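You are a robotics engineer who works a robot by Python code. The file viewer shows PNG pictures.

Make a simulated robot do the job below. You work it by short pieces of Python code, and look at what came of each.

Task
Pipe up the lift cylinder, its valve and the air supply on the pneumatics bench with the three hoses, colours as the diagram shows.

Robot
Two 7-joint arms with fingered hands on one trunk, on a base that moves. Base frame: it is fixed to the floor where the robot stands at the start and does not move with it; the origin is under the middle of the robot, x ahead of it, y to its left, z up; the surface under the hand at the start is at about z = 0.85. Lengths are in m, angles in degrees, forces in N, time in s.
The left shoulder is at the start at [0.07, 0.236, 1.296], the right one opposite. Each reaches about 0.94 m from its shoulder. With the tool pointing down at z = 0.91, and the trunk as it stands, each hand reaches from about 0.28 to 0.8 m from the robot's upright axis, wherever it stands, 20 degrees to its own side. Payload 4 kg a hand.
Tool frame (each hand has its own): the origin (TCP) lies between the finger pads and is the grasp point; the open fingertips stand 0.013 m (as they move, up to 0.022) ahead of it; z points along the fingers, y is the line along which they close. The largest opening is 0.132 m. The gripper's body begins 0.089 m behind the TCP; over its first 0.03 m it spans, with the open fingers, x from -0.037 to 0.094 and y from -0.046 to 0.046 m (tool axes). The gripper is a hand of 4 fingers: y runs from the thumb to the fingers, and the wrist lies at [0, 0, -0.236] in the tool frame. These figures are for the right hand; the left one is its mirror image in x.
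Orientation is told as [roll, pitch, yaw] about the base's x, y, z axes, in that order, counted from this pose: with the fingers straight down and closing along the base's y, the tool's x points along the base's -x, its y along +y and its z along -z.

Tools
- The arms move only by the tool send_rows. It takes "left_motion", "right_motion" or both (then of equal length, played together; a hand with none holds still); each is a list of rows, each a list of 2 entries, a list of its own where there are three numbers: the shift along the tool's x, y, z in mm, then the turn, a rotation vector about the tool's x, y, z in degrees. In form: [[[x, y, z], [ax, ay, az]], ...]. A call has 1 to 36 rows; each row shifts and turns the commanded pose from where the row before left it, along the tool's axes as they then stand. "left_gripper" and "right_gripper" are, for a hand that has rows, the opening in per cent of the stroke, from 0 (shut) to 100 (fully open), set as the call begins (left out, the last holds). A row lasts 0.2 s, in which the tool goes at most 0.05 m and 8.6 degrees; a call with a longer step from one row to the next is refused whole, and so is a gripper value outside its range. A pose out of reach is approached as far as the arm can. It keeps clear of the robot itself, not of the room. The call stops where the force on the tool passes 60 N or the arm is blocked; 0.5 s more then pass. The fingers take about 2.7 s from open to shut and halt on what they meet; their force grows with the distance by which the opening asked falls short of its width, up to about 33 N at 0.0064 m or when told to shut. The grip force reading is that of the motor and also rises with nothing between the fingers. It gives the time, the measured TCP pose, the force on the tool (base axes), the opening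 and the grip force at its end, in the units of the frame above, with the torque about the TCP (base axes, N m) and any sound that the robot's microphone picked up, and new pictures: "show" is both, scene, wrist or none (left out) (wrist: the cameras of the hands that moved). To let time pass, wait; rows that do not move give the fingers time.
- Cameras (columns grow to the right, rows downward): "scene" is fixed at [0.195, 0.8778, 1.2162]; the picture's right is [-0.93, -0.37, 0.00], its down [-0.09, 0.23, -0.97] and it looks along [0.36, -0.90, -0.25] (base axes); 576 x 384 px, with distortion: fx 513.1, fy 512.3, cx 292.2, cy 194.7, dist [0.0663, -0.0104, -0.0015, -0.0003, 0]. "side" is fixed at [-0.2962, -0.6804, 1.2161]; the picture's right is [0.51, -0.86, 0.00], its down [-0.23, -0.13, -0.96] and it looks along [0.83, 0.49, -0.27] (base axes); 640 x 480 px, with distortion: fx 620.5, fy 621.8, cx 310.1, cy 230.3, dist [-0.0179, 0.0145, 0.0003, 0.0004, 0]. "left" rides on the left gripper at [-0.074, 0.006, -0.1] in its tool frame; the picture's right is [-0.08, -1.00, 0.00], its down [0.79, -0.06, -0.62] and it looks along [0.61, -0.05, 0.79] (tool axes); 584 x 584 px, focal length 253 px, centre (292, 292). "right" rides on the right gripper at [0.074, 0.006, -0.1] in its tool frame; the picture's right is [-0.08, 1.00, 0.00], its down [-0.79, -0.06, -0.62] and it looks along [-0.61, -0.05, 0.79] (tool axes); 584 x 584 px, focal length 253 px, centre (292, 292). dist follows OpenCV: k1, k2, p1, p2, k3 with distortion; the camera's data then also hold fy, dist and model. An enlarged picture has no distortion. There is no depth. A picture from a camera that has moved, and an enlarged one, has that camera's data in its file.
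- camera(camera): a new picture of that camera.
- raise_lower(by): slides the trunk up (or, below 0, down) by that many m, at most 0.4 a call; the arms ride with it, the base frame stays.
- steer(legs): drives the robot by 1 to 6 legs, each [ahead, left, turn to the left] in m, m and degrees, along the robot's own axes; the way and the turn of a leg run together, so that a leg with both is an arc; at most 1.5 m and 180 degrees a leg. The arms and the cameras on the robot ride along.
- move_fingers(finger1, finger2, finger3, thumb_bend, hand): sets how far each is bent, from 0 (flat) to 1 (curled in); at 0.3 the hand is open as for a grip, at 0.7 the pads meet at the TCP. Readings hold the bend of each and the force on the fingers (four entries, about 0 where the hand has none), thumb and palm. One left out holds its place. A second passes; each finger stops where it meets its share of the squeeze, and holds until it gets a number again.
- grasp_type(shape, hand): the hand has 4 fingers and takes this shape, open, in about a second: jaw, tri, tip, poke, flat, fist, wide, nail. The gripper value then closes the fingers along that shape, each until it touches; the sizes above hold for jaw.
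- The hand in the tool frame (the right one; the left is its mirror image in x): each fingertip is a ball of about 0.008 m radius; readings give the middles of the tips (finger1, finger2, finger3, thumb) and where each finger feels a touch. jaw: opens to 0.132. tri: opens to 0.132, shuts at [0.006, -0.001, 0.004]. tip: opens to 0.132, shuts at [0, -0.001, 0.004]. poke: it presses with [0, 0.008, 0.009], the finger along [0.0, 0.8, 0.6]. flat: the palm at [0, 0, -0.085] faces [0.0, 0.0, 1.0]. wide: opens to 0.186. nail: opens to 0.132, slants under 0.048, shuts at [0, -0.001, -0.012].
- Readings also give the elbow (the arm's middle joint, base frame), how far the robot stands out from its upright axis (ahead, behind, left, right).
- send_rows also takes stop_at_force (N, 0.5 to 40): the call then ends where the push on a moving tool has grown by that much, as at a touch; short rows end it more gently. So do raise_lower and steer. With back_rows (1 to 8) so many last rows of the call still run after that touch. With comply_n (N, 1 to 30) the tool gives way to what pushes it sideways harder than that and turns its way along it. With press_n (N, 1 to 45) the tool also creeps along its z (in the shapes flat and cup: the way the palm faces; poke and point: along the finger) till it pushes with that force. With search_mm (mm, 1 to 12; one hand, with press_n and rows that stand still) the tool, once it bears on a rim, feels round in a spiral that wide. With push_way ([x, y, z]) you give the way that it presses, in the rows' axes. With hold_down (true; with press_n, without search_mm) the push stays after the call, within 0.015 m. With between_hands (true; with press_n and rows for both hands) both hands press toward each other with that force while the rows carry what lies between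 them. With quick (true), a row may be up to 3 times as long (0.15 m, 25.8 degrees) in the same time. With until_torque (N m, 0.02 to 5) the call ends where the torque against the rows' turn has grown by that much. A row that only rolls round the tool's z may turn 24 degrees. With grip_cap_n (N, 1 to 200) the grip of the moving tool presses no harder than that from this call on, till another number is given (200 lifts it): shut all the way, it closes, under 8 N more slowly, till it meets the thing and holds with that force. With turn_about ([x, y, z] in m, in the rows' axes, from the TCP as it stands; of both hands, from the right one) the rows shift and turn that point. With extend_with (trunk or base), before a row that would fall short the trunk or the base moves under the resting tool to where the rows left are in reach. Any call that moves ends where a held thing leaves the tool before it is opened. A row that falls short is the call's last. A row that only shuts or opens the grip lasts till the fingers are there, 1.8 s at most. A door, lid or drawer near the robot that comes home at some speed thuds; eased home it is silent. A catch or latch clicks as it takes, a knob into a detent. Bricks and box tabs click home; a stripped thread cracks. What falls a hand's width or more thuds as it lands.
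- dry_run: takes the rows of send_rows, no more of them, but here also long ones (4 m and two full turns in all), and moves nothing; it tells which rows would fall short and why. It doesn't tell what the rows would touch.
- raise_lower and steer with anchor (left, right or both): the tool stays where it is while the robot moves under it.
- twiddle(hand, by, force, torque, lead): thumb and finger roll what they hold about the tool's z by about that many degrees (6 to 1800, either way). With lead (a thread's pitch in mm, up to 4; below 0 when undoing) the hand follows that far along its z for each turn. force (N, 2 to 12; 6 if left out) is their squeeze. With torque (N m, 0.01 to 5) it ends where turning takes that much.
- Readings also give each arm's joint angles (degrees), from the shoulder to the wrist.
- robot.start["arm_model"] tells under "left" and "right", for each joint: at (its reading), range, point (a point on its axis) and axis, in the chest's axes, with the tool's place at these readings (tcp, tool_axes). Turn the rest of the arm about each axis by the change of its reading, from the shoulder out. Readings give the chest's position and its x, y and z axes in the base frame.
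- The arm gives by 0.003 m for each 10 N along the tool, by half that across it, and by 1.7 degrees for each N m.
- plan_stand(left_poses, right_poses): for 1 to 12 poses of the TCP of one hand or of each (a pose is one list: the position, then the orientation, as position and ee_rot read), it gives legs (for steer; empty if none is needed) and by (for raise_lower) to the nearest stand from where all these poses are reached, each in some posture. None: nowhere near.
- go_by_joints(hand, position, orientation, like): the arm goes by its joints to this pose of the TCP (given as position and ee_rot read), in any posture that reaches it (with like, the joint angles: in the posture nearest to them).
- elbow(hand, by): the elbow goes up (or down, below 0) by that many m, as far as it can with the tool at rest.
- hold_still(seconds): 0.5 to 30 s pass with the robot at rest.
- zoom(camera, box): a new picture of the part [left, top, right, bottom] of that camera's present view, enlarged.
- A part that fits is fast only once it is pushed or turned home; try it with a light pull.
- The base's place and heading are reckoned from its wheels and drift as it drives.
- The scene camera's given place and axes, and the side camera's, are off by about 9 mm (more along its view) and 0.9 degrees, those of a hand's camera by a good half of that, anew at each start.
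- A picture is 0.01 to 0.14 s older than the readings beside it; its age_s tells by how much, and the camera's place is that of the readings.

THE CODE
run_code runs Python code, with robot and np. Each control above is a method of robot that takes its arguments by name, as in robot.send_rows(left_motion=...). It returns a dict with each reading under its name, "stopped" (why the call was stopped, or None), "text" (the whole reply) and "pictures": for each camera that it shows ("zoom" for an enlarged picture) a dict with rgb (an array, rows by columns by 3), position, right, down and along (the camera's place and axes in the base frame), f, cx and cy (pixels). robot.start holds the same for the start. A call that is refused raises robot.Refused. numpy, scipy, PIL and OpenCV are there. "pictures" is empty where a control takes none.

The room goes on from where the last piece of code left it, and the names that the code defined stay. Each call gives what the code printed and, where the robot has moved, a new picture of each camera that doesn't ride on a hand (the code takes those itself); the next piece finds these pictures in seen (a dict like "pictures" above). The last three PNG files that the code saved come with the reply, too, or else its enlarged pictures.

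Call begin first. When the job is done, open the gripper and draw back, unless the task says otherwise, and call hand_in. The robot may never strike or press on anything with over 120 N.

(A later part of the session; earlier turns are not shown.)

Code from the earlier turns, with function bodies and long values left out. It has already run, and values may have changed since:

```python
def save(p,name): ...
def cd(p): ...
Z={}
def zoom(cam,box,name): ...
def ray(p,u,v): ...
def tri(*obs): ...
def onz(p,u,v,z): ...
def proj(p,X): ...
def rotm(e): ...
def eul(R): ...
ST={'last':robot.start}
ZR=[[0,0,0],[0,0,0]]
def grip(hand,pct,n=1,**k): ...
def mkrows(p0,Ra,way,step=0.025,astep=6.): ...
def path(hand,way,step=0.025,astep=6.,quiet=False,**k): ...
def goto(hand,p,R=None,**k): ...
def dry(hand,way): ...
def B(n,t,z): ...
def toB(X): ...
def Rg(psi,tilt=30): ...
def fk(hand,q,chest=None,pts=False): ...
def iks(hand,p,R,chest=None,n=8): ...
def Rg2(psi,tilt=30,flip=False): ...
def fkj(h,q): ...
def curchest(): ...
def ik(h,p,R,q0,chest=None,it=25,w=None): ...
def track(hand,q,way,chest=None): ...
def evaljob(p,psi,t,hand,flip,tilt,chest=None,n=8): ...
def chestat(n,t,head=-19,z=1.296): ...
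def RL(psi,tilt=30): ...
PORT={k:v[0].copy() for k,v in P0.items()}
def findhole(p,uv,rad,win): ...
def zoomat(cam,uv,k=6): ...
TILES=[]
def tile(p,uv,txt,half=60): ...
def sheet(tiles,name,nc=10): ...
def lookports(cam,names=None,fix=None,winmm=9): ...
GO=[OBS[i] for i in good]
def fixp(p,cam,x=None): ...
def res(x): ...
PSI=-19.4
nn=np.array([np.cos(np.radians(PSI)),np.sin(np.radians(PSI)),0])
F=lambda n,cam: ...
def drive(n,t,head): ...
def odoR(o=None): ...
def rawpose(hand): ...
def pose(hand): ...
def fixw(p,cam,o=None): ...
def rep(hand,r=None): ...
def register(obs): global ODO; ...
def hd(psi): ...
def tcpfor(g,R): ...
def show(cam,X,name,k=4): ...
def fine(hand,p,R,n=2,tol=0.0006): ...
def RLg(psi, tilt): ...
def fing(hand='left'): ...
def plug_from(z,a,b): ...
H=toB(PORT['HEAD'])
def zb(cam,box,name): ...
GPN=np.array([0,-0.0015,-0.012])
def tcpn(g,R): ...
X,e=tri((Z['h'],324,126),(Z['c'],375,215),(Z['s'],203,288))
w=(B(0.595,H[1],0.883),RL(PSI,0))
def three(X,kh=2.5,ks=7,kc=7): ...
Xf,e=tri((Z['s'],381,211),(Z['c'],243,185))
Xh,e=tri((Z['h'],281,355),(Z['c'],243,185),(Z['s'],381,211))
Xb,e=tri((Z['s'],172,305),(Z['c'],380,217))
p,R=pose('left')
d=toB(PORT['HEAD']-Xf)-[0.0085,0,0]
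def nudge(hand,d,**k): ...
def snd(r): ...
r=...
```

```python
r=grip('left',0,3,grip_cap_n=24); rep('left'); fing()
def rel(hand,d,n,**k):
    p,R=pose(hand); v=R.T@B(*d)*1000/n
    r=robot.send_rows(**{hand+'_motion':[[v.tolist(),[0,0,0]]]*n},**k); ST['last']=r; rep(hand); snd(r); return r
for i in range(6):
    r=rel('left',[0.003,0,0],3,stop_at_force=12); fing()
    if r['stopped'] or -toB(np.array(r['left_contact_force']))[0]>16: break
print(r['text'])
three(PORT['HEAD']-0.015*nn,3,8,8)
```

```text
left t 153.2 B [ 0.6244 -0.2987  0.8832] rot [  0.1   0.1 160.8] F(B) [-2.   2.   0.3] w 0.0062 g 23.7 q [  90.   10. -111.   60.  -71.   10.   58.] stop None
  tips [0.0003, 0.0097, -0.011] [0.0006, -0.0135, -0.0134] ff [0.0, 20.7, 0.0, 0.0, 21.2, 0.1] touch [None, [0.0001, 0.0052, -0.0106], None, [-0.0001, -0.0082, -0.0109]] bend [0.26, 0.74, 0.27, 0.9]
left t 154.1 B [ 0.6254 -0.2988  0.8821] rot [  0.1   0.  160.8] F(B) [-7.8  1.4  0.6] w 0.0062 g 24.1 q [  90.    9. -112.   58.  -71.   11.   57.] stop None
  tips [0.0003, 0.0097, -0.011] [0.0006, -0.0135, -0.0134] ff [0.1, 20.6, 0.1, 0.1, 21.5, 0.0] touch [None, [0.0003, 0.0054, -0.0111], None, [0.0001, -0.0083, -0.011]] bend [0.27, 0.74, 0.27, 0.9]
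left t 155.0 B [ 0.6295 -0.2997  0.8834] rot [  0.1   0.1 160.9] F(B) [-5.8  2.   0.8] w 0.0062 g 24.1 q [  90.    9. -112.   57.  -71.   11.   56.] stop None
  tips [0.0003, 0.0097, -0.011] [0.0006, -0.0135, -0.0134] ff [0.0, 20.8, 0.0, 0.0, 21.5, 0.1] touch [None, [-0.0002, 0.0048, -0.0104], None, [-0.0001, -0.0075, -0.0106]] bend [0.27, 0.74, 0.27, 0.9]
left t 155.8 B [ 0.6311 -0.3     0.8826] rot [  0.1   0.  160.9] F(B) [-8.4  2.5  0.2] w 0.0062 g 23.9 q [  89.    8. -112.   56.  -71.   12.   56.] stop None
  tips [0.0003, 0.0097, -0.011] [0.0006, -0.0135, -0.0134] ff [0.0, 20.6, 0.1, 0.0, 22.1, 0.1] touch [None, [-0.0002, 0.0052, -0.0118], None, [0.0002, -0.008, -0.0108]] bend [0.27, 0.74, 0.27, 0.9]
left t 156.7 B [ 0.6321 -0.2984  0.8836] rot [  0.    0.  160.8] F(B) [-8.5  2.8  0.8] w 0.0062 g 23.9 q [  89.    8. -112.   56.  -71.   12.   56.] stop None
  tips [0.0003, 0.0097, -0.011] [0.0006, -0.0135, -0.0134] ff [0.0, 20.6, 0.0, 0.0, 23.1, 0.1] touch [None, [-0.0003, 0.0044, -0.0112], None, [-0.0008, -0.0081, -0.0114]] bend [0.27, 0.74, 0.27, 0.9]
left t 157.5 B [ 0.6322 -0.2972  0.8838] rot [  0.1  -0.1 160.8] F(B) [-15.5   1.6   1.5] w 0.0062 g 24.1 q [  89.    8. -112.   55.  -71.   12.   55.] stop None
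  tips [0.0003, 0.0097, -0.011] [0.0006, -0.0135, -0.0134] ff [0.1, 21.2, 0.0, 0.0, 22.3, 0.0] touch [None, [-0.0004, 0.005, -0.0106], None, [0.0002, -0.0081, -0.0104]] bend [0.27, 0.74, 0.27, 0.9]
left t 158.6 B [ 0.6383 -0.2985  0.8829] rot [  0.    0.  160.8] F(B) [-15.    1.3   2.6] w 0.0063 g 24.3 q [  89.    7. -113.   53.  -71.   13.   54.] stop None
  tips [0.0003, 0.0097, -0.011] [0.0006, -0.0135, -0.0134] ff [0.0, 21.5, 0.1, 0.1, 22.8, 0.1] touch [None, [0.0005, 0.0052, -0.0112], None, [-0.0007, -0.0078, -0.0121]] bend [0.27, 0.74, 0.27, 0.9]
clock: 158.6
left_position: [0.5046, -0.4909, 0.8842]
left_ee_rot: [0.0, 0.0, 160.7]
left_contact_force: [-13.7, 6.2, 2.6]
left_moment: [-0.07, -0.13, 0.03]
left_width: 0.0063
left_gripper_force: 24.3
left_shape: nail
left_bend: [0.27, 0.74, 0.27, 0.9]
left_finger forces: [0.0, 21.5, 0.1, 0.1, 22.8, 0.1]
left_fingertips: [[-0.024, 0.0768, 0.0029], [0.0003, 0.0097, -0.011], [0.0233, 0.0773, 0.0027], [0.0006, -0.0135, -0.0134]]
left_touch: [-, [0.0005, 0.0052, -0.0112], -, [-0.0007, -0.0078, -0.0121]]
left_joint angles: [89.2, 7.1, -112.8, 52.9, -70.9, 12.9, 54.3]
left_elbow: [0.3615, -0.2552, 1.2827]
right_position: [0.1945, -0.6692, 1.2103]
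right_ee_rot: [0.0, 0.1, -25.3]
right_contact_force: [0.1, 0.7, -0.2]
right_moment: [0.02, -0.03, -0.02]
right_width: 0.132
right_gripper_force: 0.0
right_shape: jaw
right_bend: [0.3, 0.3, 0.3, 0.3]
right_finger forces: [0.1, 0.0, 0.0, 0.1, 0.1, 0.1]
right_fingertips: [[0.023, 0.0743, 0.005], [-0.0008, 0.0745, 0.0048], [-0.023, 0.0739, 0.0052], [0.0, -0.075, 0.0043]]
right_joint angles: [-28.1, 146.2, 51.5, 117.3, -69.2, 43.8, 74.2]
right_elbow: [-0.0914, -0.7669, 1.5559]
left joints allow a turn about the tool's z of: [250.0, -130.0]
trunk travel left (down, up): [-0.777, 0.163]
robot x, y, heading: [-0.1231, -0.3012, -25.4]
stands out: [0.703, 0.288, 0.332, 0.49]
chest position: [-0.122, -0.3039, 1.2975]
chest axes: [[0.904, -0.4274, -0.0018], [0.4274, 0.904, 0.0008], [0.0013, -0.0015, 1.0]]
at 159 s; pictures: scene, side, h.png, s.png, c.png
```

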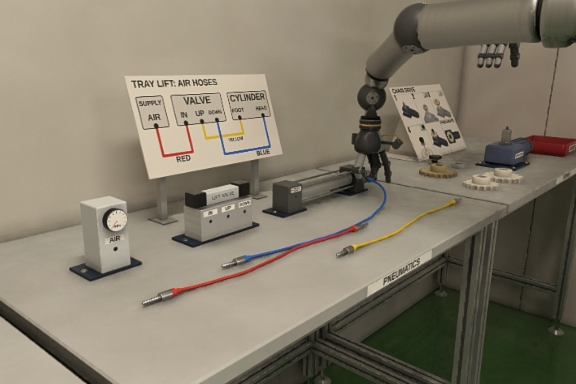

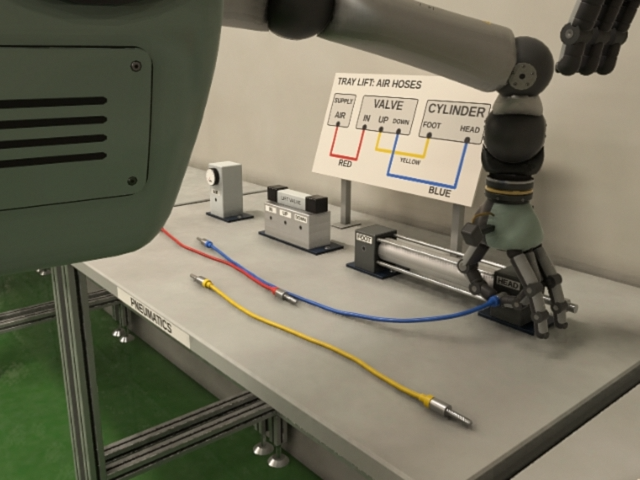

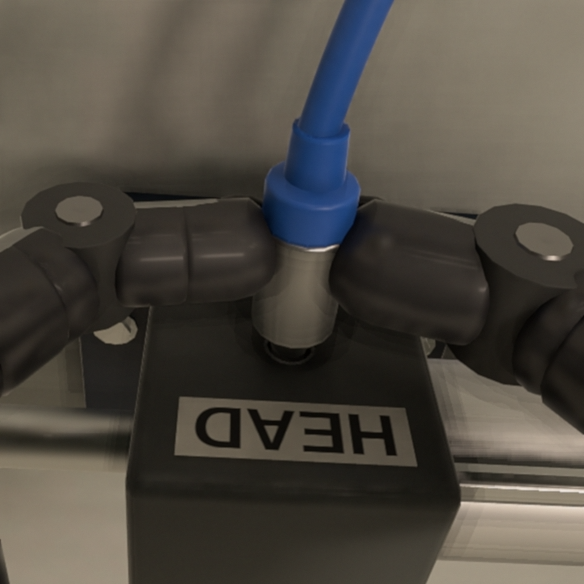

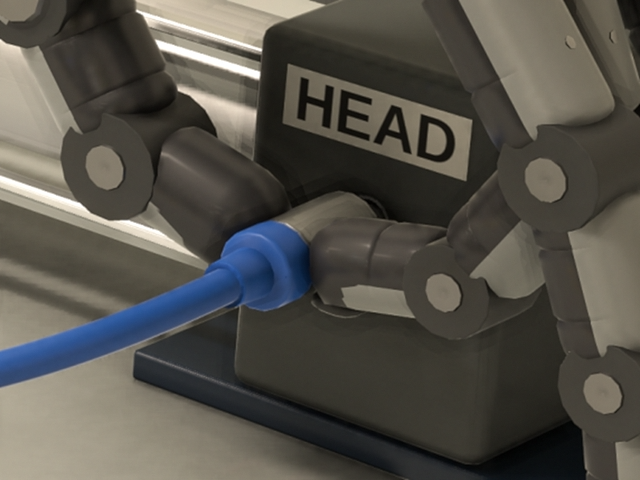

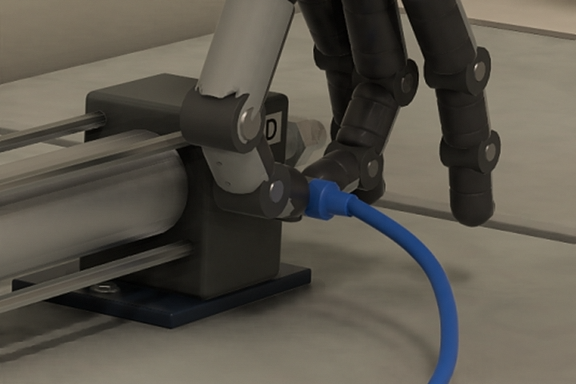

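```python
def FB(hand='left'): 
    r=ST['last']; return toB(odoR()@np.array(r.get(hand+'_mean force',r[hand+'_contact_force'])))
for i in range(6):
    r=rel('left',[0.002,0,0],2,stop_at_force=10); fing()
    if r['stopped'] or -FB()[0]>23: break
print([l for l in r['text'].split('\n')][-3:], [k for k in r if 'sound' in k])
three(PORT['HEAD']-0.015*nn,3,8,8)
```

```text
left t 159.4 B [ 0.6404 -0.299   0.8833] rot [  0.   -0.2 160.7] F(B) [-15.4   3.    3.6] w 0.0061 g 23.7 q [  89.    6. -113.   51.  -71.   14.   53.] stop None
  tips [-0.0004, 0.0098, -0.0117] [0.0006, -0.0135, -0.0134] ff [0.0, 21.2, 0.0, 0.0, 23.6, 0.0] touch [None, [0.0001, 0.0042, -0.011], None, [0.0002, -0.0075, -0.0123]] bend [0.27, 0.74, 0.27, 0.9]
left t 160.3 B [ 0.6417 -0.2982  0.8834] rot [ -0.   -0.3 160.8] F(B) [-13.7   2.8   2.1] w 0.0065 g 23.8 q [  89.    6. -113.   50.  -71.   14.   53.] stop None
  tips [-0.0008, 0.01, -0.0108] [0.0006, -0.0135, -0.0134] ff [0.0, 20.7, 0.0, 0.0, 23.9, 0.0] touch [None, [0.0008, 0.0055, -0.0105], None, [-0.0001, -0.0076, -0.0116]] bend [0.27, 0.74, 0.27, 0.9]
left t 161.0 B [ 0.6446 -0.299   0.8831] rot [ -0.   -0.2 160.8] F(B) [-13.8   2.4   3.3] w 0.0065 g 24.1 q [  89.    6. -113.   50.  -71.   14.   53.] stop None
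  >> heard: snap
  tips [0.0, 0.0104, -0.0123] [0.0006, -0.0135, -0.0134] ff [0.0, 20.9, 0.0, 0.0, 23.8, 0.1] touch [None, [-0.0003, 0.005, -0.012], None, [0.0002, -0.0085, -0.0112]] bend [0.27, 0.74, 0.27, 0.9]
left t 161.7 B [ 0.645  -0.2984  0.8838] rot [ -0.   -0.3 160.8] F(B) [-18.1   2.9   2.4] w 0.0064 g 24.7 q [  89.    5. -114.   49.  -71.   15.   52.] stop None
  tips [0.0, 0.01, -0.0112] [0.0006, -0.0135, -0.0134] ff [0.0, 20.7, 0.1, 0.0, 23.6, 0.0] touch [None, [0.0001, 0.0048, -0.0105], None, [-0.0005, -0.0082, -0.0103]] bend [0.27, 0.74, 0.27, 0.9]
left t 162.5 B [ 0.6455 -0.2985  0.8838] rot [ -0.1  -0.3 160.8] F(B) [-20.4   3.7   2.5] w 0.0065 g 23.8 q [  89.    5. -114.   48.  -71.   15.   52.] stop None
  tips [0.0, 0.0101, -0.0124] [0.0006, -0.0135, -0.0134] ff [0.0, 20.9, 0.0, 0.0, 24.6, 0.0] touch [None, [0.0004, 0.0053, -0.0104], None, [0.0002, -0.008, -0.0117]] bend [0.27, 0.74, 0.27, 0.9]
left t 163.2 B [ 0.6463 -0.2986  0.8834] rot [ -0.   -0.3 160.8] F(B) [-23.    2.1   3.8] w 0.0065 g 24.0 q [  89.    5. -114.   47.  -71.   15.   51.] stop None
  tips [0.0, 0.0101, -0.0124] [0.0006, -0.0135, -0.0134] ff [0.0, 22.3, 0.1, 0.0, 24.8, 0.0] touch [None, [0.0003, 0.0052, -0.0106], None, [0.0007, -0.0079, -0.0121]] bend [0.27, 0.74, 0.27, 0.9]
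['stands out: [0.712, 0.288, 0.318, 0.489]', 'chest position: [-0.1215, -0.3031, 1.2983]', 'chest axes: [[0.904, -0.4275, -0.0002], [0.4275, 0.904, 0.0007], [-0.0001, -0.0007, 1.0]]'] []
at 163 s; pictures: scene, side, h.png, s.png, c.png
```

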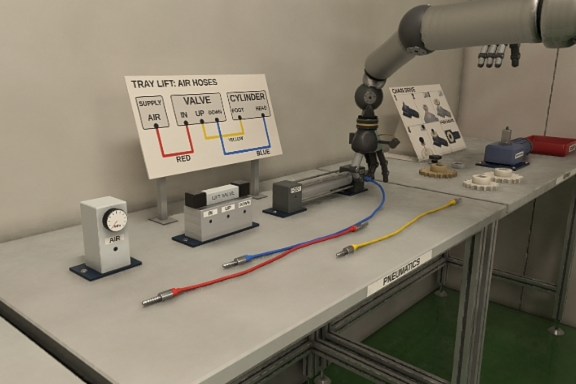

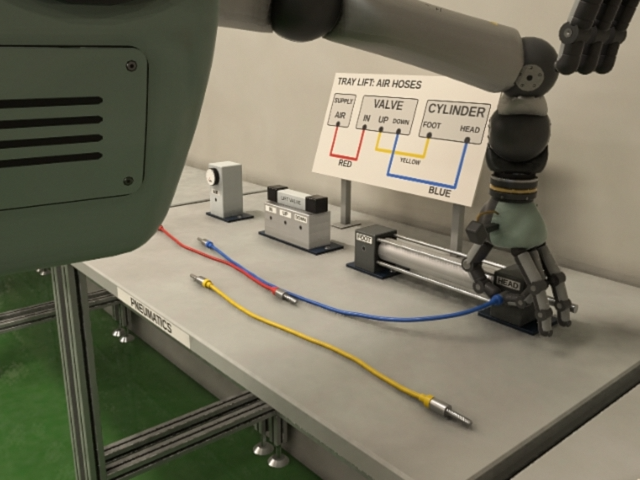

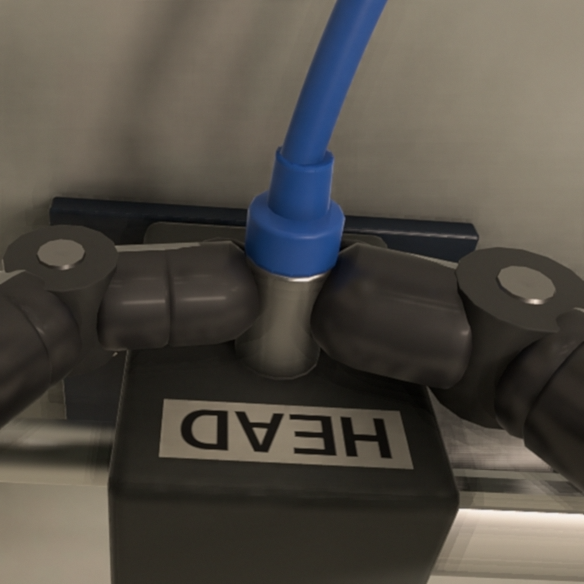

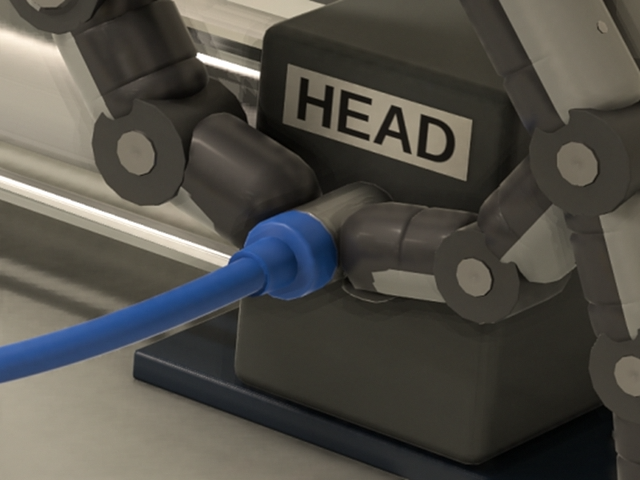

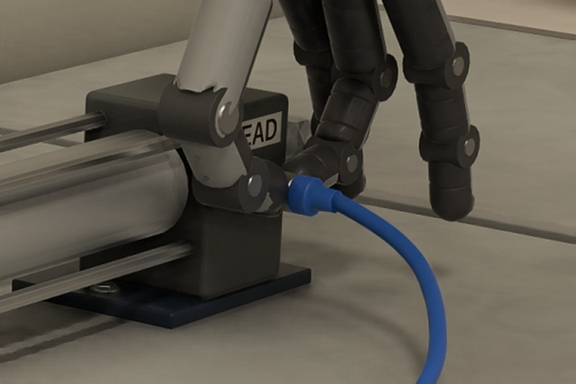

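```python
def pulltest(hand='left',lim=6,nmax=14):
    for i in range(nmax):
        f=FB(hand)[0]
        if f>lim: break
        r=rel(hand,[-0.003 if f<-8 else -0.0012,0,0],1)
        if r['stopped']: break
pulltest()
z=show('left',PORT['HEAD']-0.015*nn,'h',3)
r=rel('left',[0.0012,0,0],1)
r=grip('left',19,2); r=grip('left',19,3); rep('left'); fing()
r=rel('left',[-0.006,0,0.0],2)
r=rel('left',[-0.02,0,0.06],6,stop_at_force=5)
z=show('side',PORT['HEAD']-0.015*nn,'s',8); z=show('scene',PORT['HEAD']-0.015*nn,'c',8)
```

```text
left t 163.8 B [ 0.6464 -0.2987  0.8834] rot [ -0.   -0.2 160.8] F(B) [-16.9   4.    5. ] w 0.0066 g 24.1 q [  89.    5. -114.   48.  -71.   15.   52.] stop None
left t 164.3 B [ 0.646  -0.2986  0.8834] rot [  0.1   0.1 160.9] F(B) [-9.5  1.1  4.4] w 0.0066 g 23.6 q [  89.    6. -113.   49.  -71.   14.   52.] stop None
left t 164.7 B [ 0.6458 -0.2979  0.8834] rot [  0.1   0.  160.9] F(B) [-5.2  2.4  3.5] w 0.0065 g 24.3 q [  89.    6. -113.   50.  -71.   14.   53.] stop None
left t 165.3 B [ 0.6455 -0.2979  0.8836] rot [  0.2   0.  160.9] F(B) [0.6 1.7 3.1] w 0.0061 g 24.2 q [  89.    6. -113.   51.  -71.   14.   53.] stop None
left t 165.7 B [ 0.6453 -0.2979  0.8836] rot [  0.1   0.  160.8] F(B) [ 3.3 -0.   2.4] w 0.0061 g 24.4 q [  89.    6. -113.   51.  -71.   13.   53.] stop None
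left t 166.3 B [ 0.6452 -0.3     0.885 ] rot [  0.1   0.  160.8] F(B) [8.7 0.3 0.3] w 0.0058 g 23.8 q [  89.    7. -113.   52.  -71.   13.   54.] stop None
left t 166.6 B [ 0.6453 -0.3     0.8851] rot [  0.1   0.  160.8] F(B) [7.8 0.3 0.9] w 0.0058 g 24.0 q [  89.    7. -113.   52.  -71.   13.   53.] stop None
left t 170.5 B [ 0.6451 -0.3002  0.8853] rot [ -0.   -0.1 160.8] F(B) [-0.1 -0.4  0.1] w 0.0264 g 0.1 q [  89.    6. -113.   51.  -71.   14.   53.] stop None
  tips [-0.0002, 0.0215, -0.0107] [0.0002, -0.0221, -0.0118] ff [0.0, 0.1, 0.0, 0.0, 0.0, 0.1] touch None bend [0.0, 0.67, 0.01, 0.51]
left t 171.3 B [ 0.6376 -0.2986  0.8834] rot [ -0.   -0.1 160.8] F(B) [0.3 0.6 0.1] w 0.0264 g 0.1 q [  89.    8. -112.   54.  -71.   12.   55.] stop None
left t 174.2 B [ 0.6171 -0.2986  0.9427] rot [  0.    0.  160.8] F(B) [0.2 0.2 0.1] w 0.0264 g 0.1 q [  98.   12. -113.   68.  -73.   15.   62.] stop None
at 174 s; pictures: scene, side, h.png, s.png, c.png
```

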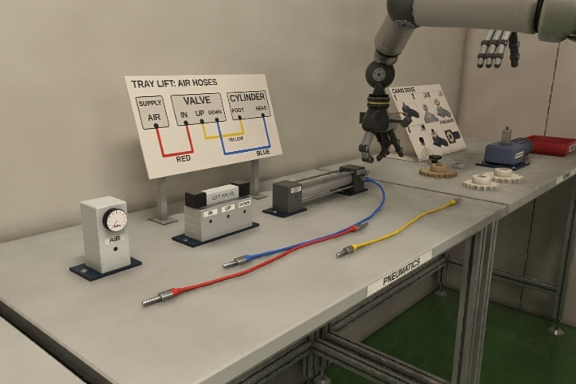

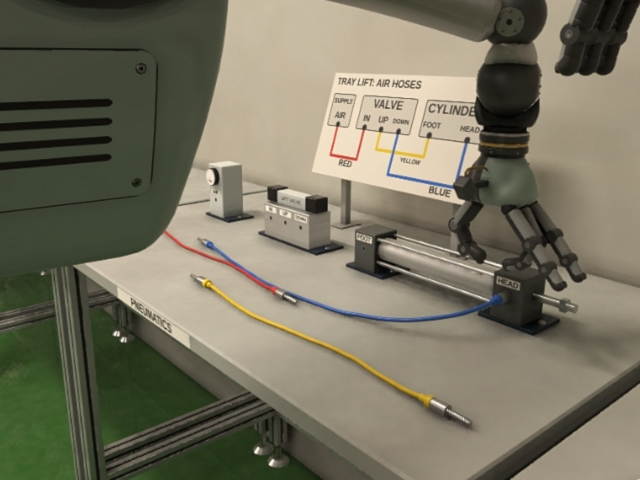

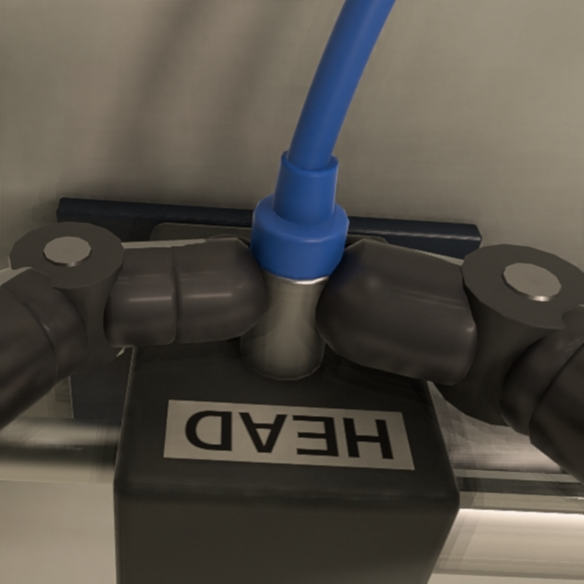

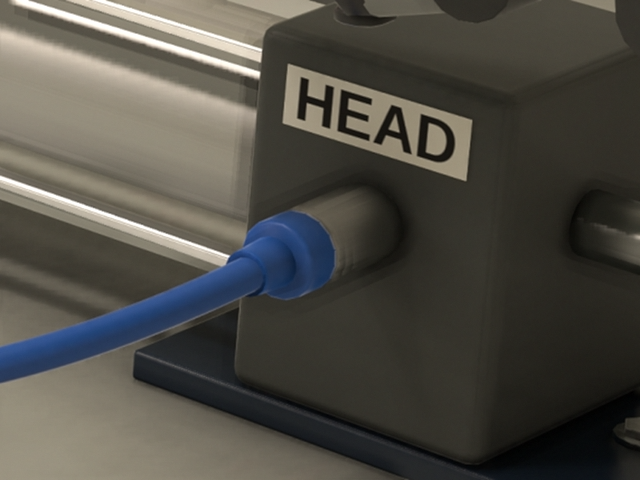

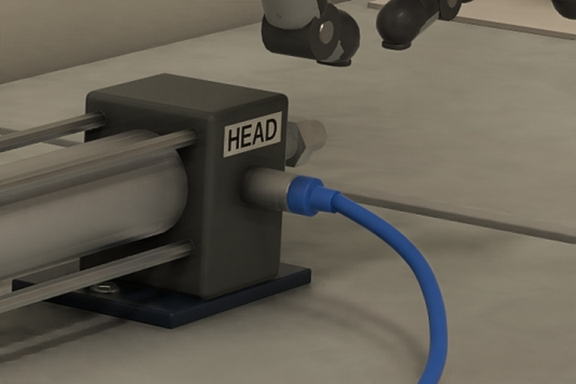

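```python
pa=fixw([o for o in GO if o['cam']=='side' and o['name']=='AIR'][0]['p'],'side'); pc=fixw([o for o in GO if o['cam']=='scene' and o['name']=='AIR'][0]['p'],'scene')
for nme,a,b in [('gauge c',(60,127),(169,152)),('gauge top',(60,94),(168,122)),('blk top R',(105,88),(193,101)),('blk top L',(55,75),(113,119)),('solR top R',(482,219),(529,52)),('solL top L',(290,167),(381,81)),('valve top L',(278,232),(397,123)),('valve top R',(456,279),(536,88)),('plate fl',(254,347),(376,220)),('plate fr',(487,433),(556,161))]:
    X,e=tri((pa,*a),(pc,*b)); print(nme,toB(X),e)
r=goto('left',B(0.5,-0.2,1.05),RL(PSI,0))
z=zb('scene',[130,215,370,315],'c')
Sc=fixw(robot.camera(camera='scene')['pictures']['scene'],'scene')
jobs={'redL':(B(0.512,0.462,0.845),66,0.464),'blueL':(B(0.55,0.26,0.845),55,0.156)}
def evaljob(p,psi,t,hand,flip,tilt,chest=None,n=8,tilt2=None):
    o=iks(hand,np.array(p),Rg2(psi,tilt,flip),chest,n=n); best=None
    for m,q in o[:4]:
        way=[(B(0.59,t,0.883),Rg2(-19,tilt,flip)),(B(0.645,t,0.883),Rg2(-19,tilt,flip))]
        if tilt2: way.append((B(0.645,t,0.895),Rg2(-19,tilt2,flip)))
        q2,wm,e=track(hand,q,way,chest)
        el=min(fk(hand,q,chest,pts=True)[3][2],fk(hand,q2,chest,pts=True)[3][2])
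        if e<0.2 and el>1.05 and (best is None or min(m,wm)>best[0]): best=(min(m,wm),q,q2,el)
    return best
for head in [0,-19,-35]:
  for tb in [0.0,0.1,0.2,0.3]:
    for k,(p,psi,t) in jobs.items():
        b=evaljob(p,psi,t,'left',True,0,chestat(-0.02,tb,head),n=4,tilt2=35 if k=='redL' else None)
        if b: print(head,tb,k,round(b[0]),b[1].round(),b[2].round(),round(b[3],2))
```

```text
gauge c [0.6477 0.4634 0.9498] [0.0001, 0.0001]
gauge top [0.648  0.4622 0.9687] [0.0, 0.0]
blk top R [0.6614 0.4361 0.9742] [0.0001, 0.0001]
blk top L [0.662  0.4905 0.9741] [0.0001, 0.0001]
solR top R [0.6727 0.1274 0.9511] [0.0015, 0.0015]
solL top L [0.672  0.2775 0.9541] [0.0007, 0.0007]
valve top L [0.6607 0.2732 0.923 ] [0.0012, 0.0012]
valve top R [0.6606 0.1318 0.9237] [0.0011, 0.0011]
plate fl [0.6601 0.2969 0.8556] [0.0001, 0.0001]
plate fr [0.6609 0.1089 0.855 ] [0.0004, 0.0004]
left t 176.4 B [ 0.4988 -0.1962  1.0501] rot [  0.1  -0.1 160.8] F(B) [ 0.5 -1.  -0.2] w 0.0264 g 0.1 q [ 119.   36. -116.  111.  -74.   18.   78.] stop None
-19 0.0 redL 9 [  92.   55. -121.   77.  -62.    7.  109.] [  80.   65. -103.   84.  -34.  -13.   15.] 1.26
-19 0.0 blueL 21 [  92.   33. -121.   81.  -60.    6.  123.] [  92.    8. -126.   50.  -63.   24.   47.] 1.29
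-19 0.1 redL 20 [  93.   49. -121.   87.  -61.    3.  124.] [  89.   56. -116.   93.  -34.  -21.   30.] 1.28
-19 0.1 blueL 16 [  92.   21. -122.   80.  -60.    7.  134.] [  90.   -7. -129.   37.  -64.   31.   51.] 1.28
-19 0.2 redL 21 [  93.   38. -121.   91.  -61.    2.  138.] [  91.   45. -118.   96.  -39.  -28.   44.] 1.29
-19 0.3 redL 21 [  92.   26. -120.   90.  -61.    2.  149.] [  92.   30. -119.   94.  -45.  -31.   59.] 1.29
-35 0.0 redL 17 [  92.   83. -119.   88.  -64.    1.  106.] [  90.   90. -118.   95.  -29.  -13.   15.] 1.28
-35 0.0 blueL 21 [  93.   60. -121.   96.  -62.   -1.  125.] [  97.   38. -124.   75.  -63.   13.   55.] 1.29
-35 0.1 redL 18 [  93.   76. -120.   99.  -63.   -3.  123.] [  91.   83. -118.  104.  -32.  -25.   27.] 1.28
-35 0.1 blueL 22 [  93.   47. -121.   96.  -61.   -1.  138.] [  96.   24. -124.   69.  -62.   16.   63.] 1.3
-35 0.2 redL 20 [  93.   65. -121.  104.  -63.   -5.  139.] [  92.   71. -119.  108.  -38.  -34.   42.] 1.29
-35 0.2 blueL 22 [  92.   33. -120.   91.  -61.    1.  148.] [  94.    9. -125.   56.  -62.   22.   67.] 1.29
-35 0.3 redL 19 [  92.   51. -119.  105.  -63.   -5.  153.] [  93.   55. -120.  108.  -47.  -38.   60.] 1.29
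-35 0.3 blueL 5 [  90.   18. -117.   80.  -63.    5.  153.] [  88.  -14. -142.   27.  -59.   43.   70.] 1.26
at 176 s; pictures: scene, side, c.png
```

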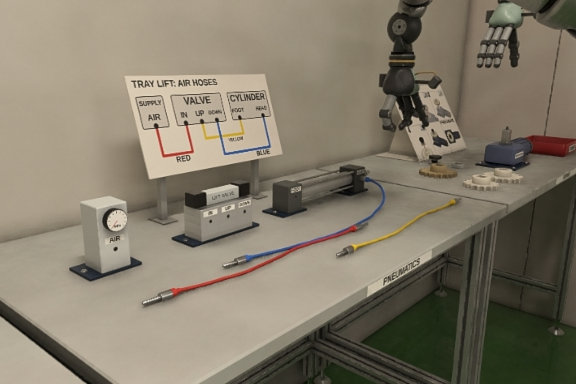

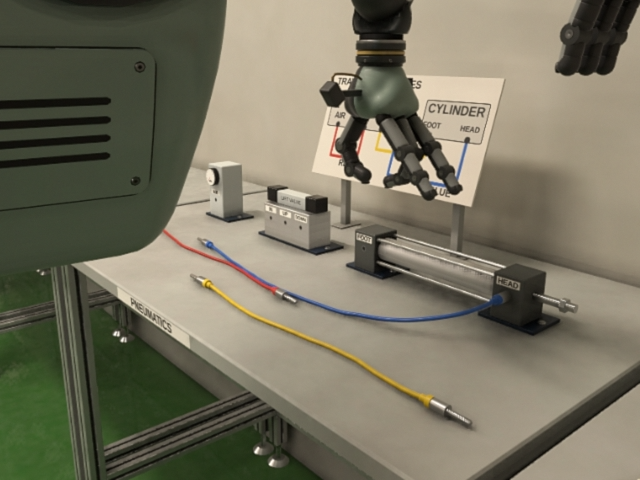

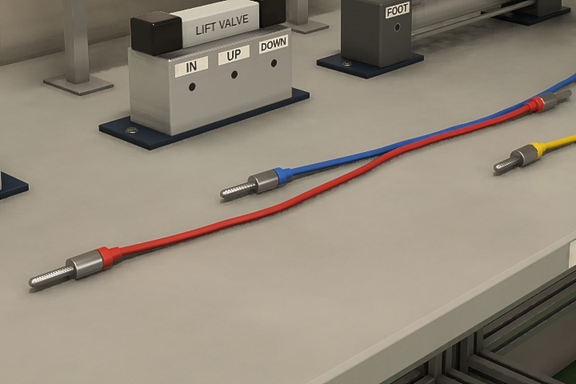

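```python
r=goto('left',B(0.48,-0.12,1.05),RL(PSI,10))
r=drive(-0.04,0.13,-30)
way=[(B(0.52,0.3,1.0),RL(PSI,20)),(B(0.55,0.23,0.95),RL(PSI,25))]
print(dry('left',way))
r=path('left',way,left_gripper=100)
TILES.clear()
ob=lookports('left',['IN','UP','DOWN'],fixw,winmm=11)
r=goto('left',B(0.56,0.464,0.95),RL(PSI,25))
ob+=lookports('left',['AIR'],fixw,winmm=11)
sheet(TILES,'t.png')
c=robot.camera(camera='left')['pictures']['left']; save(c,'l.png');print(proj(fixw(c,'left'),PORT['AIR']))
```

```text
left t 177.9 B [ 0.4819 -0.1236  1.0495] rot [ -0.1  10.  160.3] F(B) [ 0.6 -0.2 -0.6] w 0.0264 g 0.1 q [ 124.   52. -119.  126.  -74.    5.   77.] stop None
[0.011, 0.1389, -29.8] [-0.0358  0.1347  0.    ] None [0.515, 0.288, 0.569, 0.487]
every row is in reach
left fingertips at the last pose, as now bent (base frame): [[0.538, -0.053, 0.952], [0.585, 0.017, 0.96], [0.578, -0.066, 0.971], [0.599, 0.058, 0.961]]
left t 183.2 B [0.5514 0.2307 0.9477] rot [ -0.3  24.9 160.6] F(B) [ 0.6 -0.3 -0.5] w 0.1307 g 0.0 q [ 106.   37. -123.  116.  -62.  -23.   85.] stop None
left t 186.4 B [0.5551 0.4593 0.9533] rot [  0.4  25.  160.7] F(B) [0.4 0.4 0.5] w 0.132 g 0.0 q [ 108.   78. -121.  116.  -58.  -20.   43.] stop None
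[298.0329 279.4907]
at 186 s; pictures: scene, side, t.png, l.png
```

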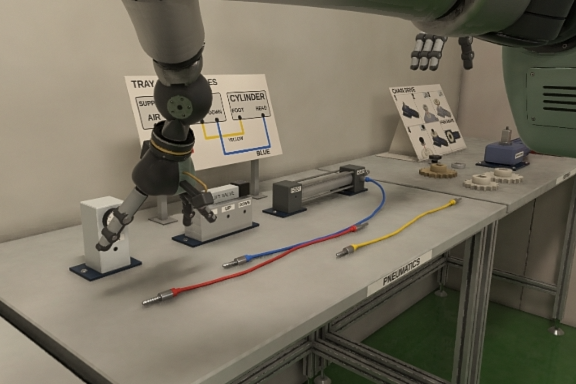

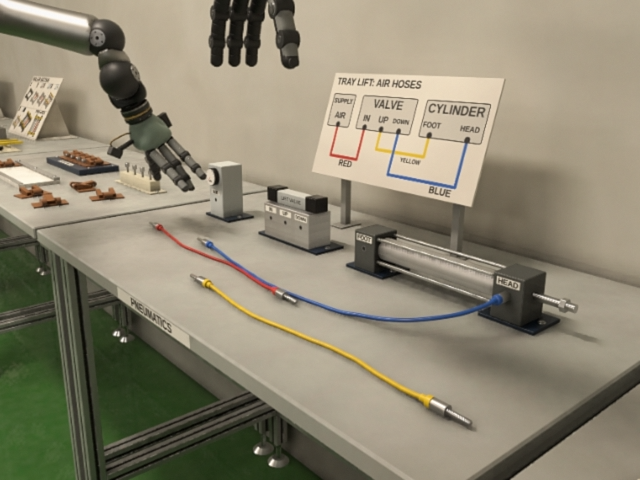

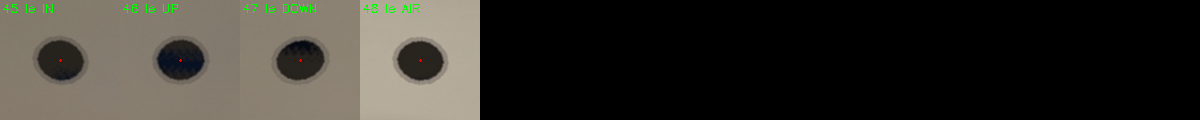

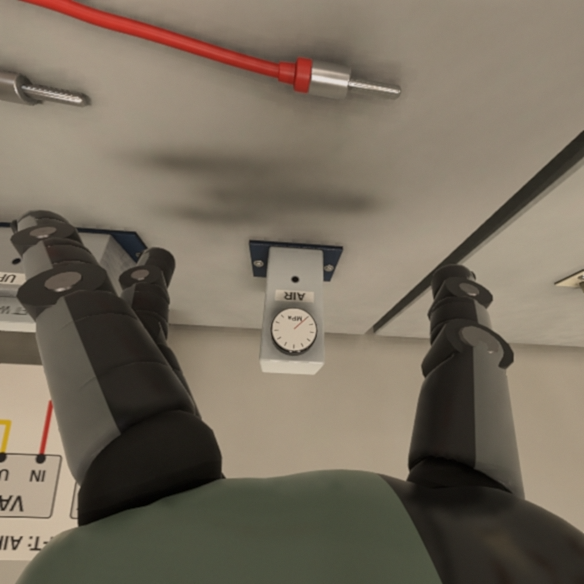

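```python
register(ob)
cw=fixw(c,'left'); tip,psi=plug_from(cw,(395,91),(282,72)); print(toB(tip),psi)
GB=0.049
def above(hand,tip,psi,h=0.035,via=[],op=19):
    R=RH(hand,psi,0); g=tip-GB*hd(psi)
    way=via+[(tcpn(g,R)+[0,0,h+0.04],R),(tcpn(g,R)+[0,0,h],R)]
    t=dry(hand,way+[(tcpn(g,R),R)]); print(t.split('\n')[0])
    if 'every row' not in t: return
    r=path(hand,way,**{hand+'_gripper':op}); grip(hand,op,3)
    z=show(hand,tip-0.03*hd(psi),'h',2.5); print(proj(z,tip-0.0033*hd(psi)),proj(z,tip-0.066*hd(psi)))
def RH(hand,psi,tilt=0): return Rg2(psi,tilt,hand=='left')
above('left',tip,psi,via=[(B(0.5,0.46,0.97),RL(0,5))])
```

```text
ODO [-3.7133  1.1955 -0.2523] -0.04988444602336566 res mm [-0.3 -0.1 -0.1 -0.1  0.1  0.   0.3  0.1]
[0.5166 0.5084 0.857 ] 67.19527407451312
every row is in reach
left t 192.8 B [0.5161 0.4617 0.8747] rot [   0.3    0.1 -112.7] F(B) [-1.2  0.3 -1.9] w 0.0255 g 0.0 q [  94.   64. -116.   97.  -67.   -1.  129.] stop None
[281.6901 372.8444] [310.9816 147.7691]
at 194 s; pictures: scene, side, h.png
```

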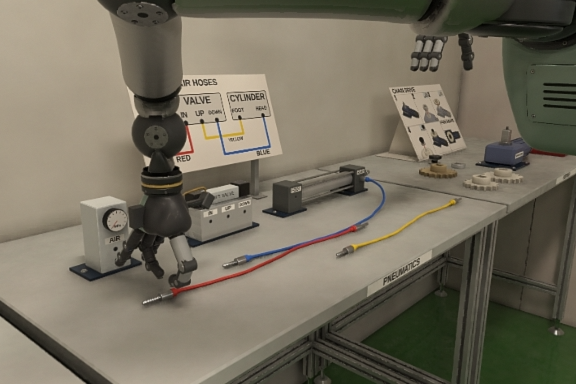

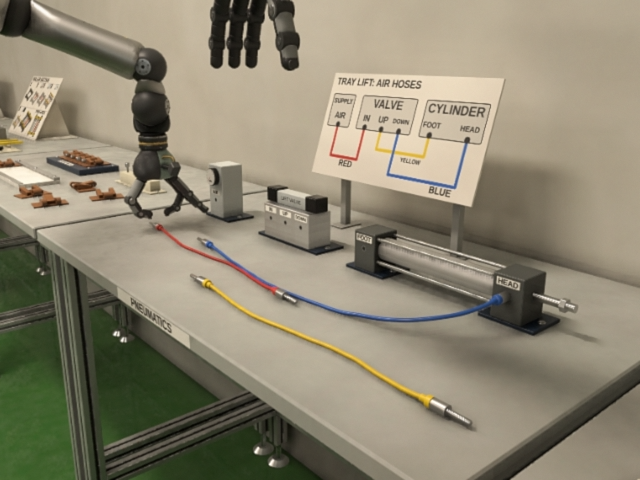

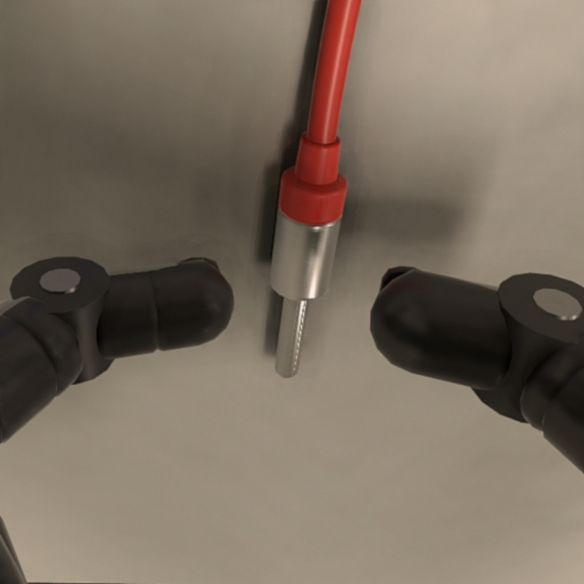

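```python
GB=0.046
def pick(hand,tip,psi,gb=None,lift=0.02):
    R=RH(hand,psi,0); g=tip-(gb or GB)*hd(psi); M=hand+'_motion'
    fine(hand,tcpn(g,R)+[0,0,0.011],R); rep(hand)
    r=goto(hand,tcpn(g,R)+[0,0,-0.005],R,step=0.002,stop_at_force=3); fing(hand)
    r=robot.send_rows(**{M:[ZR]*5},press_n=3); ST['last']=r; rep(hand); fing(hand)
    if pose(hand)[0][2]>0.8495: print('too high, not closing'); return False
    r=robot.send_rows(**{M:[ZR]*8,hand+'_gripper':0},press_n=3,grip_cap_n=6); ST['last']=r; rep(hand); fing(hand)
    r=grip(hand,0,2)
    r=rel(hand,[0,0,0.012],3); fing(hand)
    r=grip(hand,0,4,grip_cap_n=14); rep(hand); fing(hand)
    if lift>0.012: r=rel(hand,[0,0,lift-0.012],2)
    return True
tip,psi=plug_from(Z['h'],(287,367),(321,146)); print(toB(tip),psi)
pick('left',tip,psi)
p,R=pose('left'); three(p+R@GPN+0.01*hd(psi),2.5,8,5)
```

```text
[0.5154 0.5062 0.857 ] 66.47214609004811
left t 194.6 B [0.5137 0.4604 0.8549] rot [   0.1    0.  -113.5] F(B) [0.2 0.4 0.8] w 0.0255 g 0.0 q [  92.   64. -116.   96.  -65.   -2.  128.] stop None
STOPPED stopped in row 7 (left hand): the force on the tool changed by as much as was asked; the commanded pose now lies on the row's line, as far along as the tool got
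left t 196.6 B [0.5152 0.4611 0.8477] rot [   0.2   -0.1 -113.5] F(B) [ 1.  -0.4  0.5] w 0.0251 g 0.1 q [  91.   63. -116.   95.  -64.   -2.  128.] stop stopped in row 7 (left hand): the force on the tool changed by as much as was asked; the commanded pose now lies on the row's line, as far along as the tool got
  tips [0.0006, 0.0194, -0.011] [0.0006, -0.0224, -0.0127] ff [0.3, 0.0, 0.0, 0.0, 0.9, 0.0] touch [None, None, None, [0.0007, -0.0223, -0.0031]] bend [0.02, 0.68, 0.01, 0.51]
left t 198.1 B [0.5149 0.4608 0.8477] rot [   0.2   -0.1 -113.5] F(B) [-0.4  0.8  2.7] w 0.0251 g 0.1 q [  91.   63. -116.   95.  -64.   -2.  128.] stop None
  tips [0.0006, 0.0194, -0.011] [-0.0001, -0.022, -0.0113] ff [0.2, 0.1, 0.1, 0.0, 3.1, 0.1] touch [None, None, None, [-0.0004, -0.0209, -0.0024]] bend [0.02, 0.68, 0.01, 0.52]
left t 200.2 B [0.5178 0.4591 0.8474] rot [   1.1   -0.4 -113.5] F(B) [3.8 0.7 6. ] w 0.0092 g 6.3 q [  91.   64. -116.   95.  -63.   -3.  128.] stop None
  tips [0.0001, 0.011, -0.0103] [-0.0003, -0.0153, -0.0128] ff [3.9, 4.6, 2.4, 0.0, 4.6, 0.1] touch [[-0.0237, 0.0947, 0.0007], [-0.0002, 0.0058, -0.0116], [0.0238, 0.0962, 0.0007], [-0.0002, -0.0087, -0.0111]] bend [0.08, 0.73, 0.08, 0.56]
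left t 201.8 B [0.5138 0.4605 0.8589] rot [  -0.3   -0.2 -113.3] F(B) [-0.4 -0.8 -0.5] w 0.0092 g 5.7 q [  92.   64. -115.   95.  -66.   -1.  128.] stop None
  tips [0.0001, 0.011, -0.0103] [-0.0003, -0.0153, -0.0128] ff [0.0, 4.7, 0.0, 0.1, 4.7, 0.0] touch [None, [0.0005, 0.006, -0.0108], None, [0.0003, -0.0078, -0.0113]] bend [0.14, 0.73, 0.15, 0.56]
left t 202.7 B [0.5142 0.4605 0.8588] rot [  -0.3   -0.2 -113.3] F(B) [ 0.5 -0.2 -0.6] w 0.0077 g 14.1 q [  92.   64. -116.   95.  -66.   -1.  128.] stop None
  tips [0.0001, 0.011, -0.0103] [0.0001, -0.0135, -0.0133] ff [0.1, 11.7, 0.0, 0.0, 11.7, 0.0] touch [None, [0.0, 0.0059, -0.0108], None, [0.0001, -0.0079, -0.0118]] bend [0.14, 0.73, 0.16, 0.89]
left t 203.4 B [0.515  0.4622 0.8663] rot [  -0.3   -0.2 -113.3] F(B) [ 0.3 -0.1 -0.3] w 0.0077 g 14.4 q [  92.   64. -115.   96.  -67.   -1.  128.] stop None
at 203 s; pictures: scene, side, h.png, s.png, c.png
```

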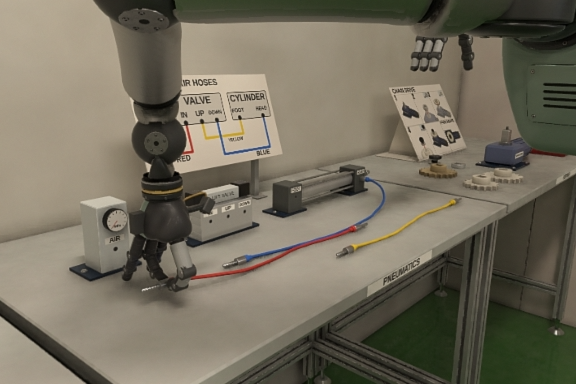

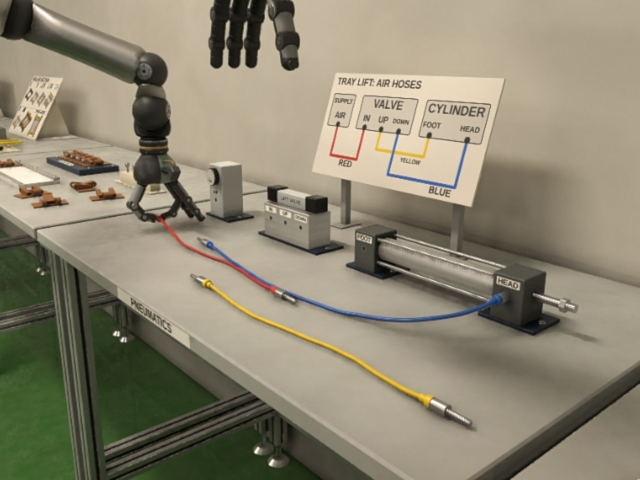

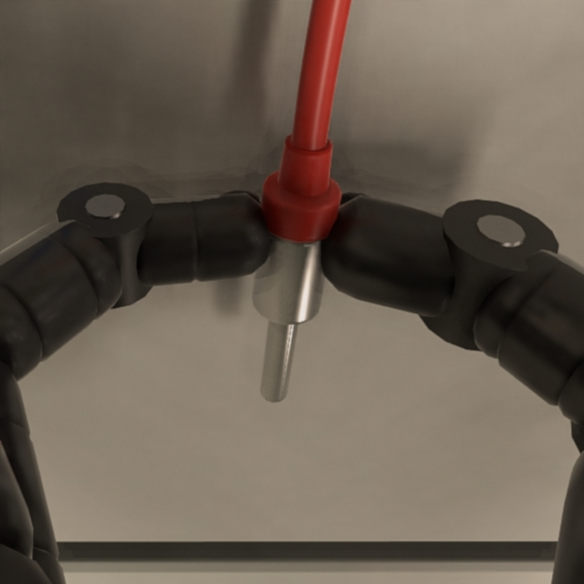

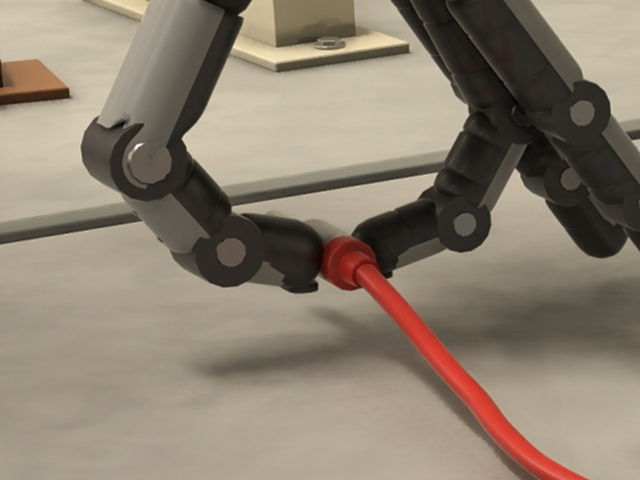

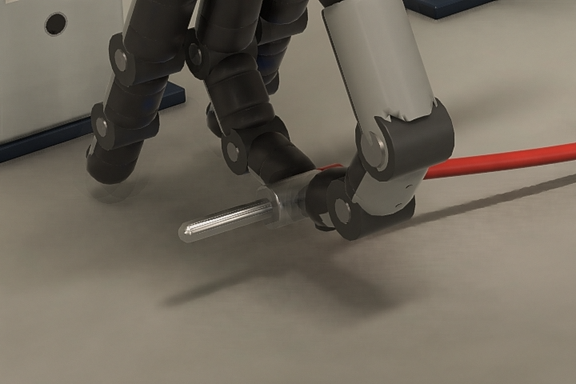

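```python
A=toB(PORT['AIR'])
way=[(B(0.505,0.55,0.872),RL(62,0)),(B(0.52,0.56,0.875),RL(25,0)),(B(0.555,0.51,0.88),RL(-8,0)),(B(0.59,A[1],0.884),RL(PSI,0))]
print(dry('left',way+[(B(0.62,A[1],0.884),RL(PSI,0)),(B(0.646,A[1],0.884),RL(PSI,23))]))
for w in way:
    r=path('left',[w],step=0.012,astep=4); fing()
    if r['stopped']: break
three(PORT['AIR']-0.03*nn,2.5,10,6)
for k in 'hsc': print(k,proj(Z[k],PORT['AIR']))
```

```text
every row is in reach
left fingertips at the last pose, as now bent (base frame): [[0.717, 0.144, 0.877], [0.759, 0.211, 0.895], [0.758, 0.131, 0.894], [0.767, 0.235, 0.897]]
left t 206.1 B [0.5044 0.5469 0.8721] rot [   0.3    0.2 -118.2] F(B) [-0.5  0.  -0.7] w 0.0077 g 14.2 q [  94.   73. -115.   93.  -68.   -0.  111.] stop None
  tips [0.0001, 0.011, -0.0103] [0.0001, -0.0135, -0.0133] ff [0.1, 11.7, 0.0, 0.0, 11.6, 0.0] touch [None, [0.0001, 0.0059, -0.0113], None, [-0.0002, -0.0076, -0.0113]] bend [0.14, 0.73, 0.16, 0.89]
left t 208.4 B [0.521  0.5611 0.876 ] rot [   0.1   -0.2 -154.5] F(B) [ 0.5 -0.8 -0.5] w 0.0077 g 14.0 q [  95.   71. -117.   87.  -67.    3.   71.] stop None
  tips [0.0001, 0.011, -0.0103] [0.0001, -0.0135, -0.0133] ff [0.0, 11.6, 0.1, 0.0, 11.7, 0.1] touch [None, [-0.0001, 0.006, -0.0113], None, [-0.0001, -0.0081, -0.011]] bend [0.14, 0.73, 0.16, 0.89]
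left t 210.7 B [0.5549 0.5099 0.8802] rot [  0.    0.  171.8] F(B) [-0.9  0.5  0. ] w 0.0077 g 13.7 q [  96.   63. -117.   85.  -68.    4.   44.] stop None
  tips [0.0001, 0.011, -0.0103] [0.0001, -0.0135, -0.0133] ff [0.1, 11.6, 0.0, 0.0, 11.6, 0.0] touch [None, [-0.0003, 0.0062, -0.0109], None, [-0.0003, -0.008, -0.0113]] bend [0.14, 0.73, 0.16, 0.89]
left t 212.7 B [0.5884 0.4644 0.8828] rot [ -0.1  -0.1 160.7] F(B) [-0.3  0.1  0.6] w 0.0077 g 14.2 q [  97.   54. -121.   79.  -66.    9.   37.] stop None
  tips [0.0001, 0.011, -0.0103] [0.0001, -0.0135, -0.0133] ff [0.0, 11.7, 0.0, 0.0, 11.7, 0.0] touch [None, [0.0001, 0.0064, -0.011], None, [-0.0002, -0.0081, -0.011]] bend [0.14, 0.73, 0.16, 0.89]
h [281.288  367.4386]
s [437.7608 224.7746]
c [223.5089 166.6588]
at 213 s; pictures: scene, side, h.png, s.png, c.png
```

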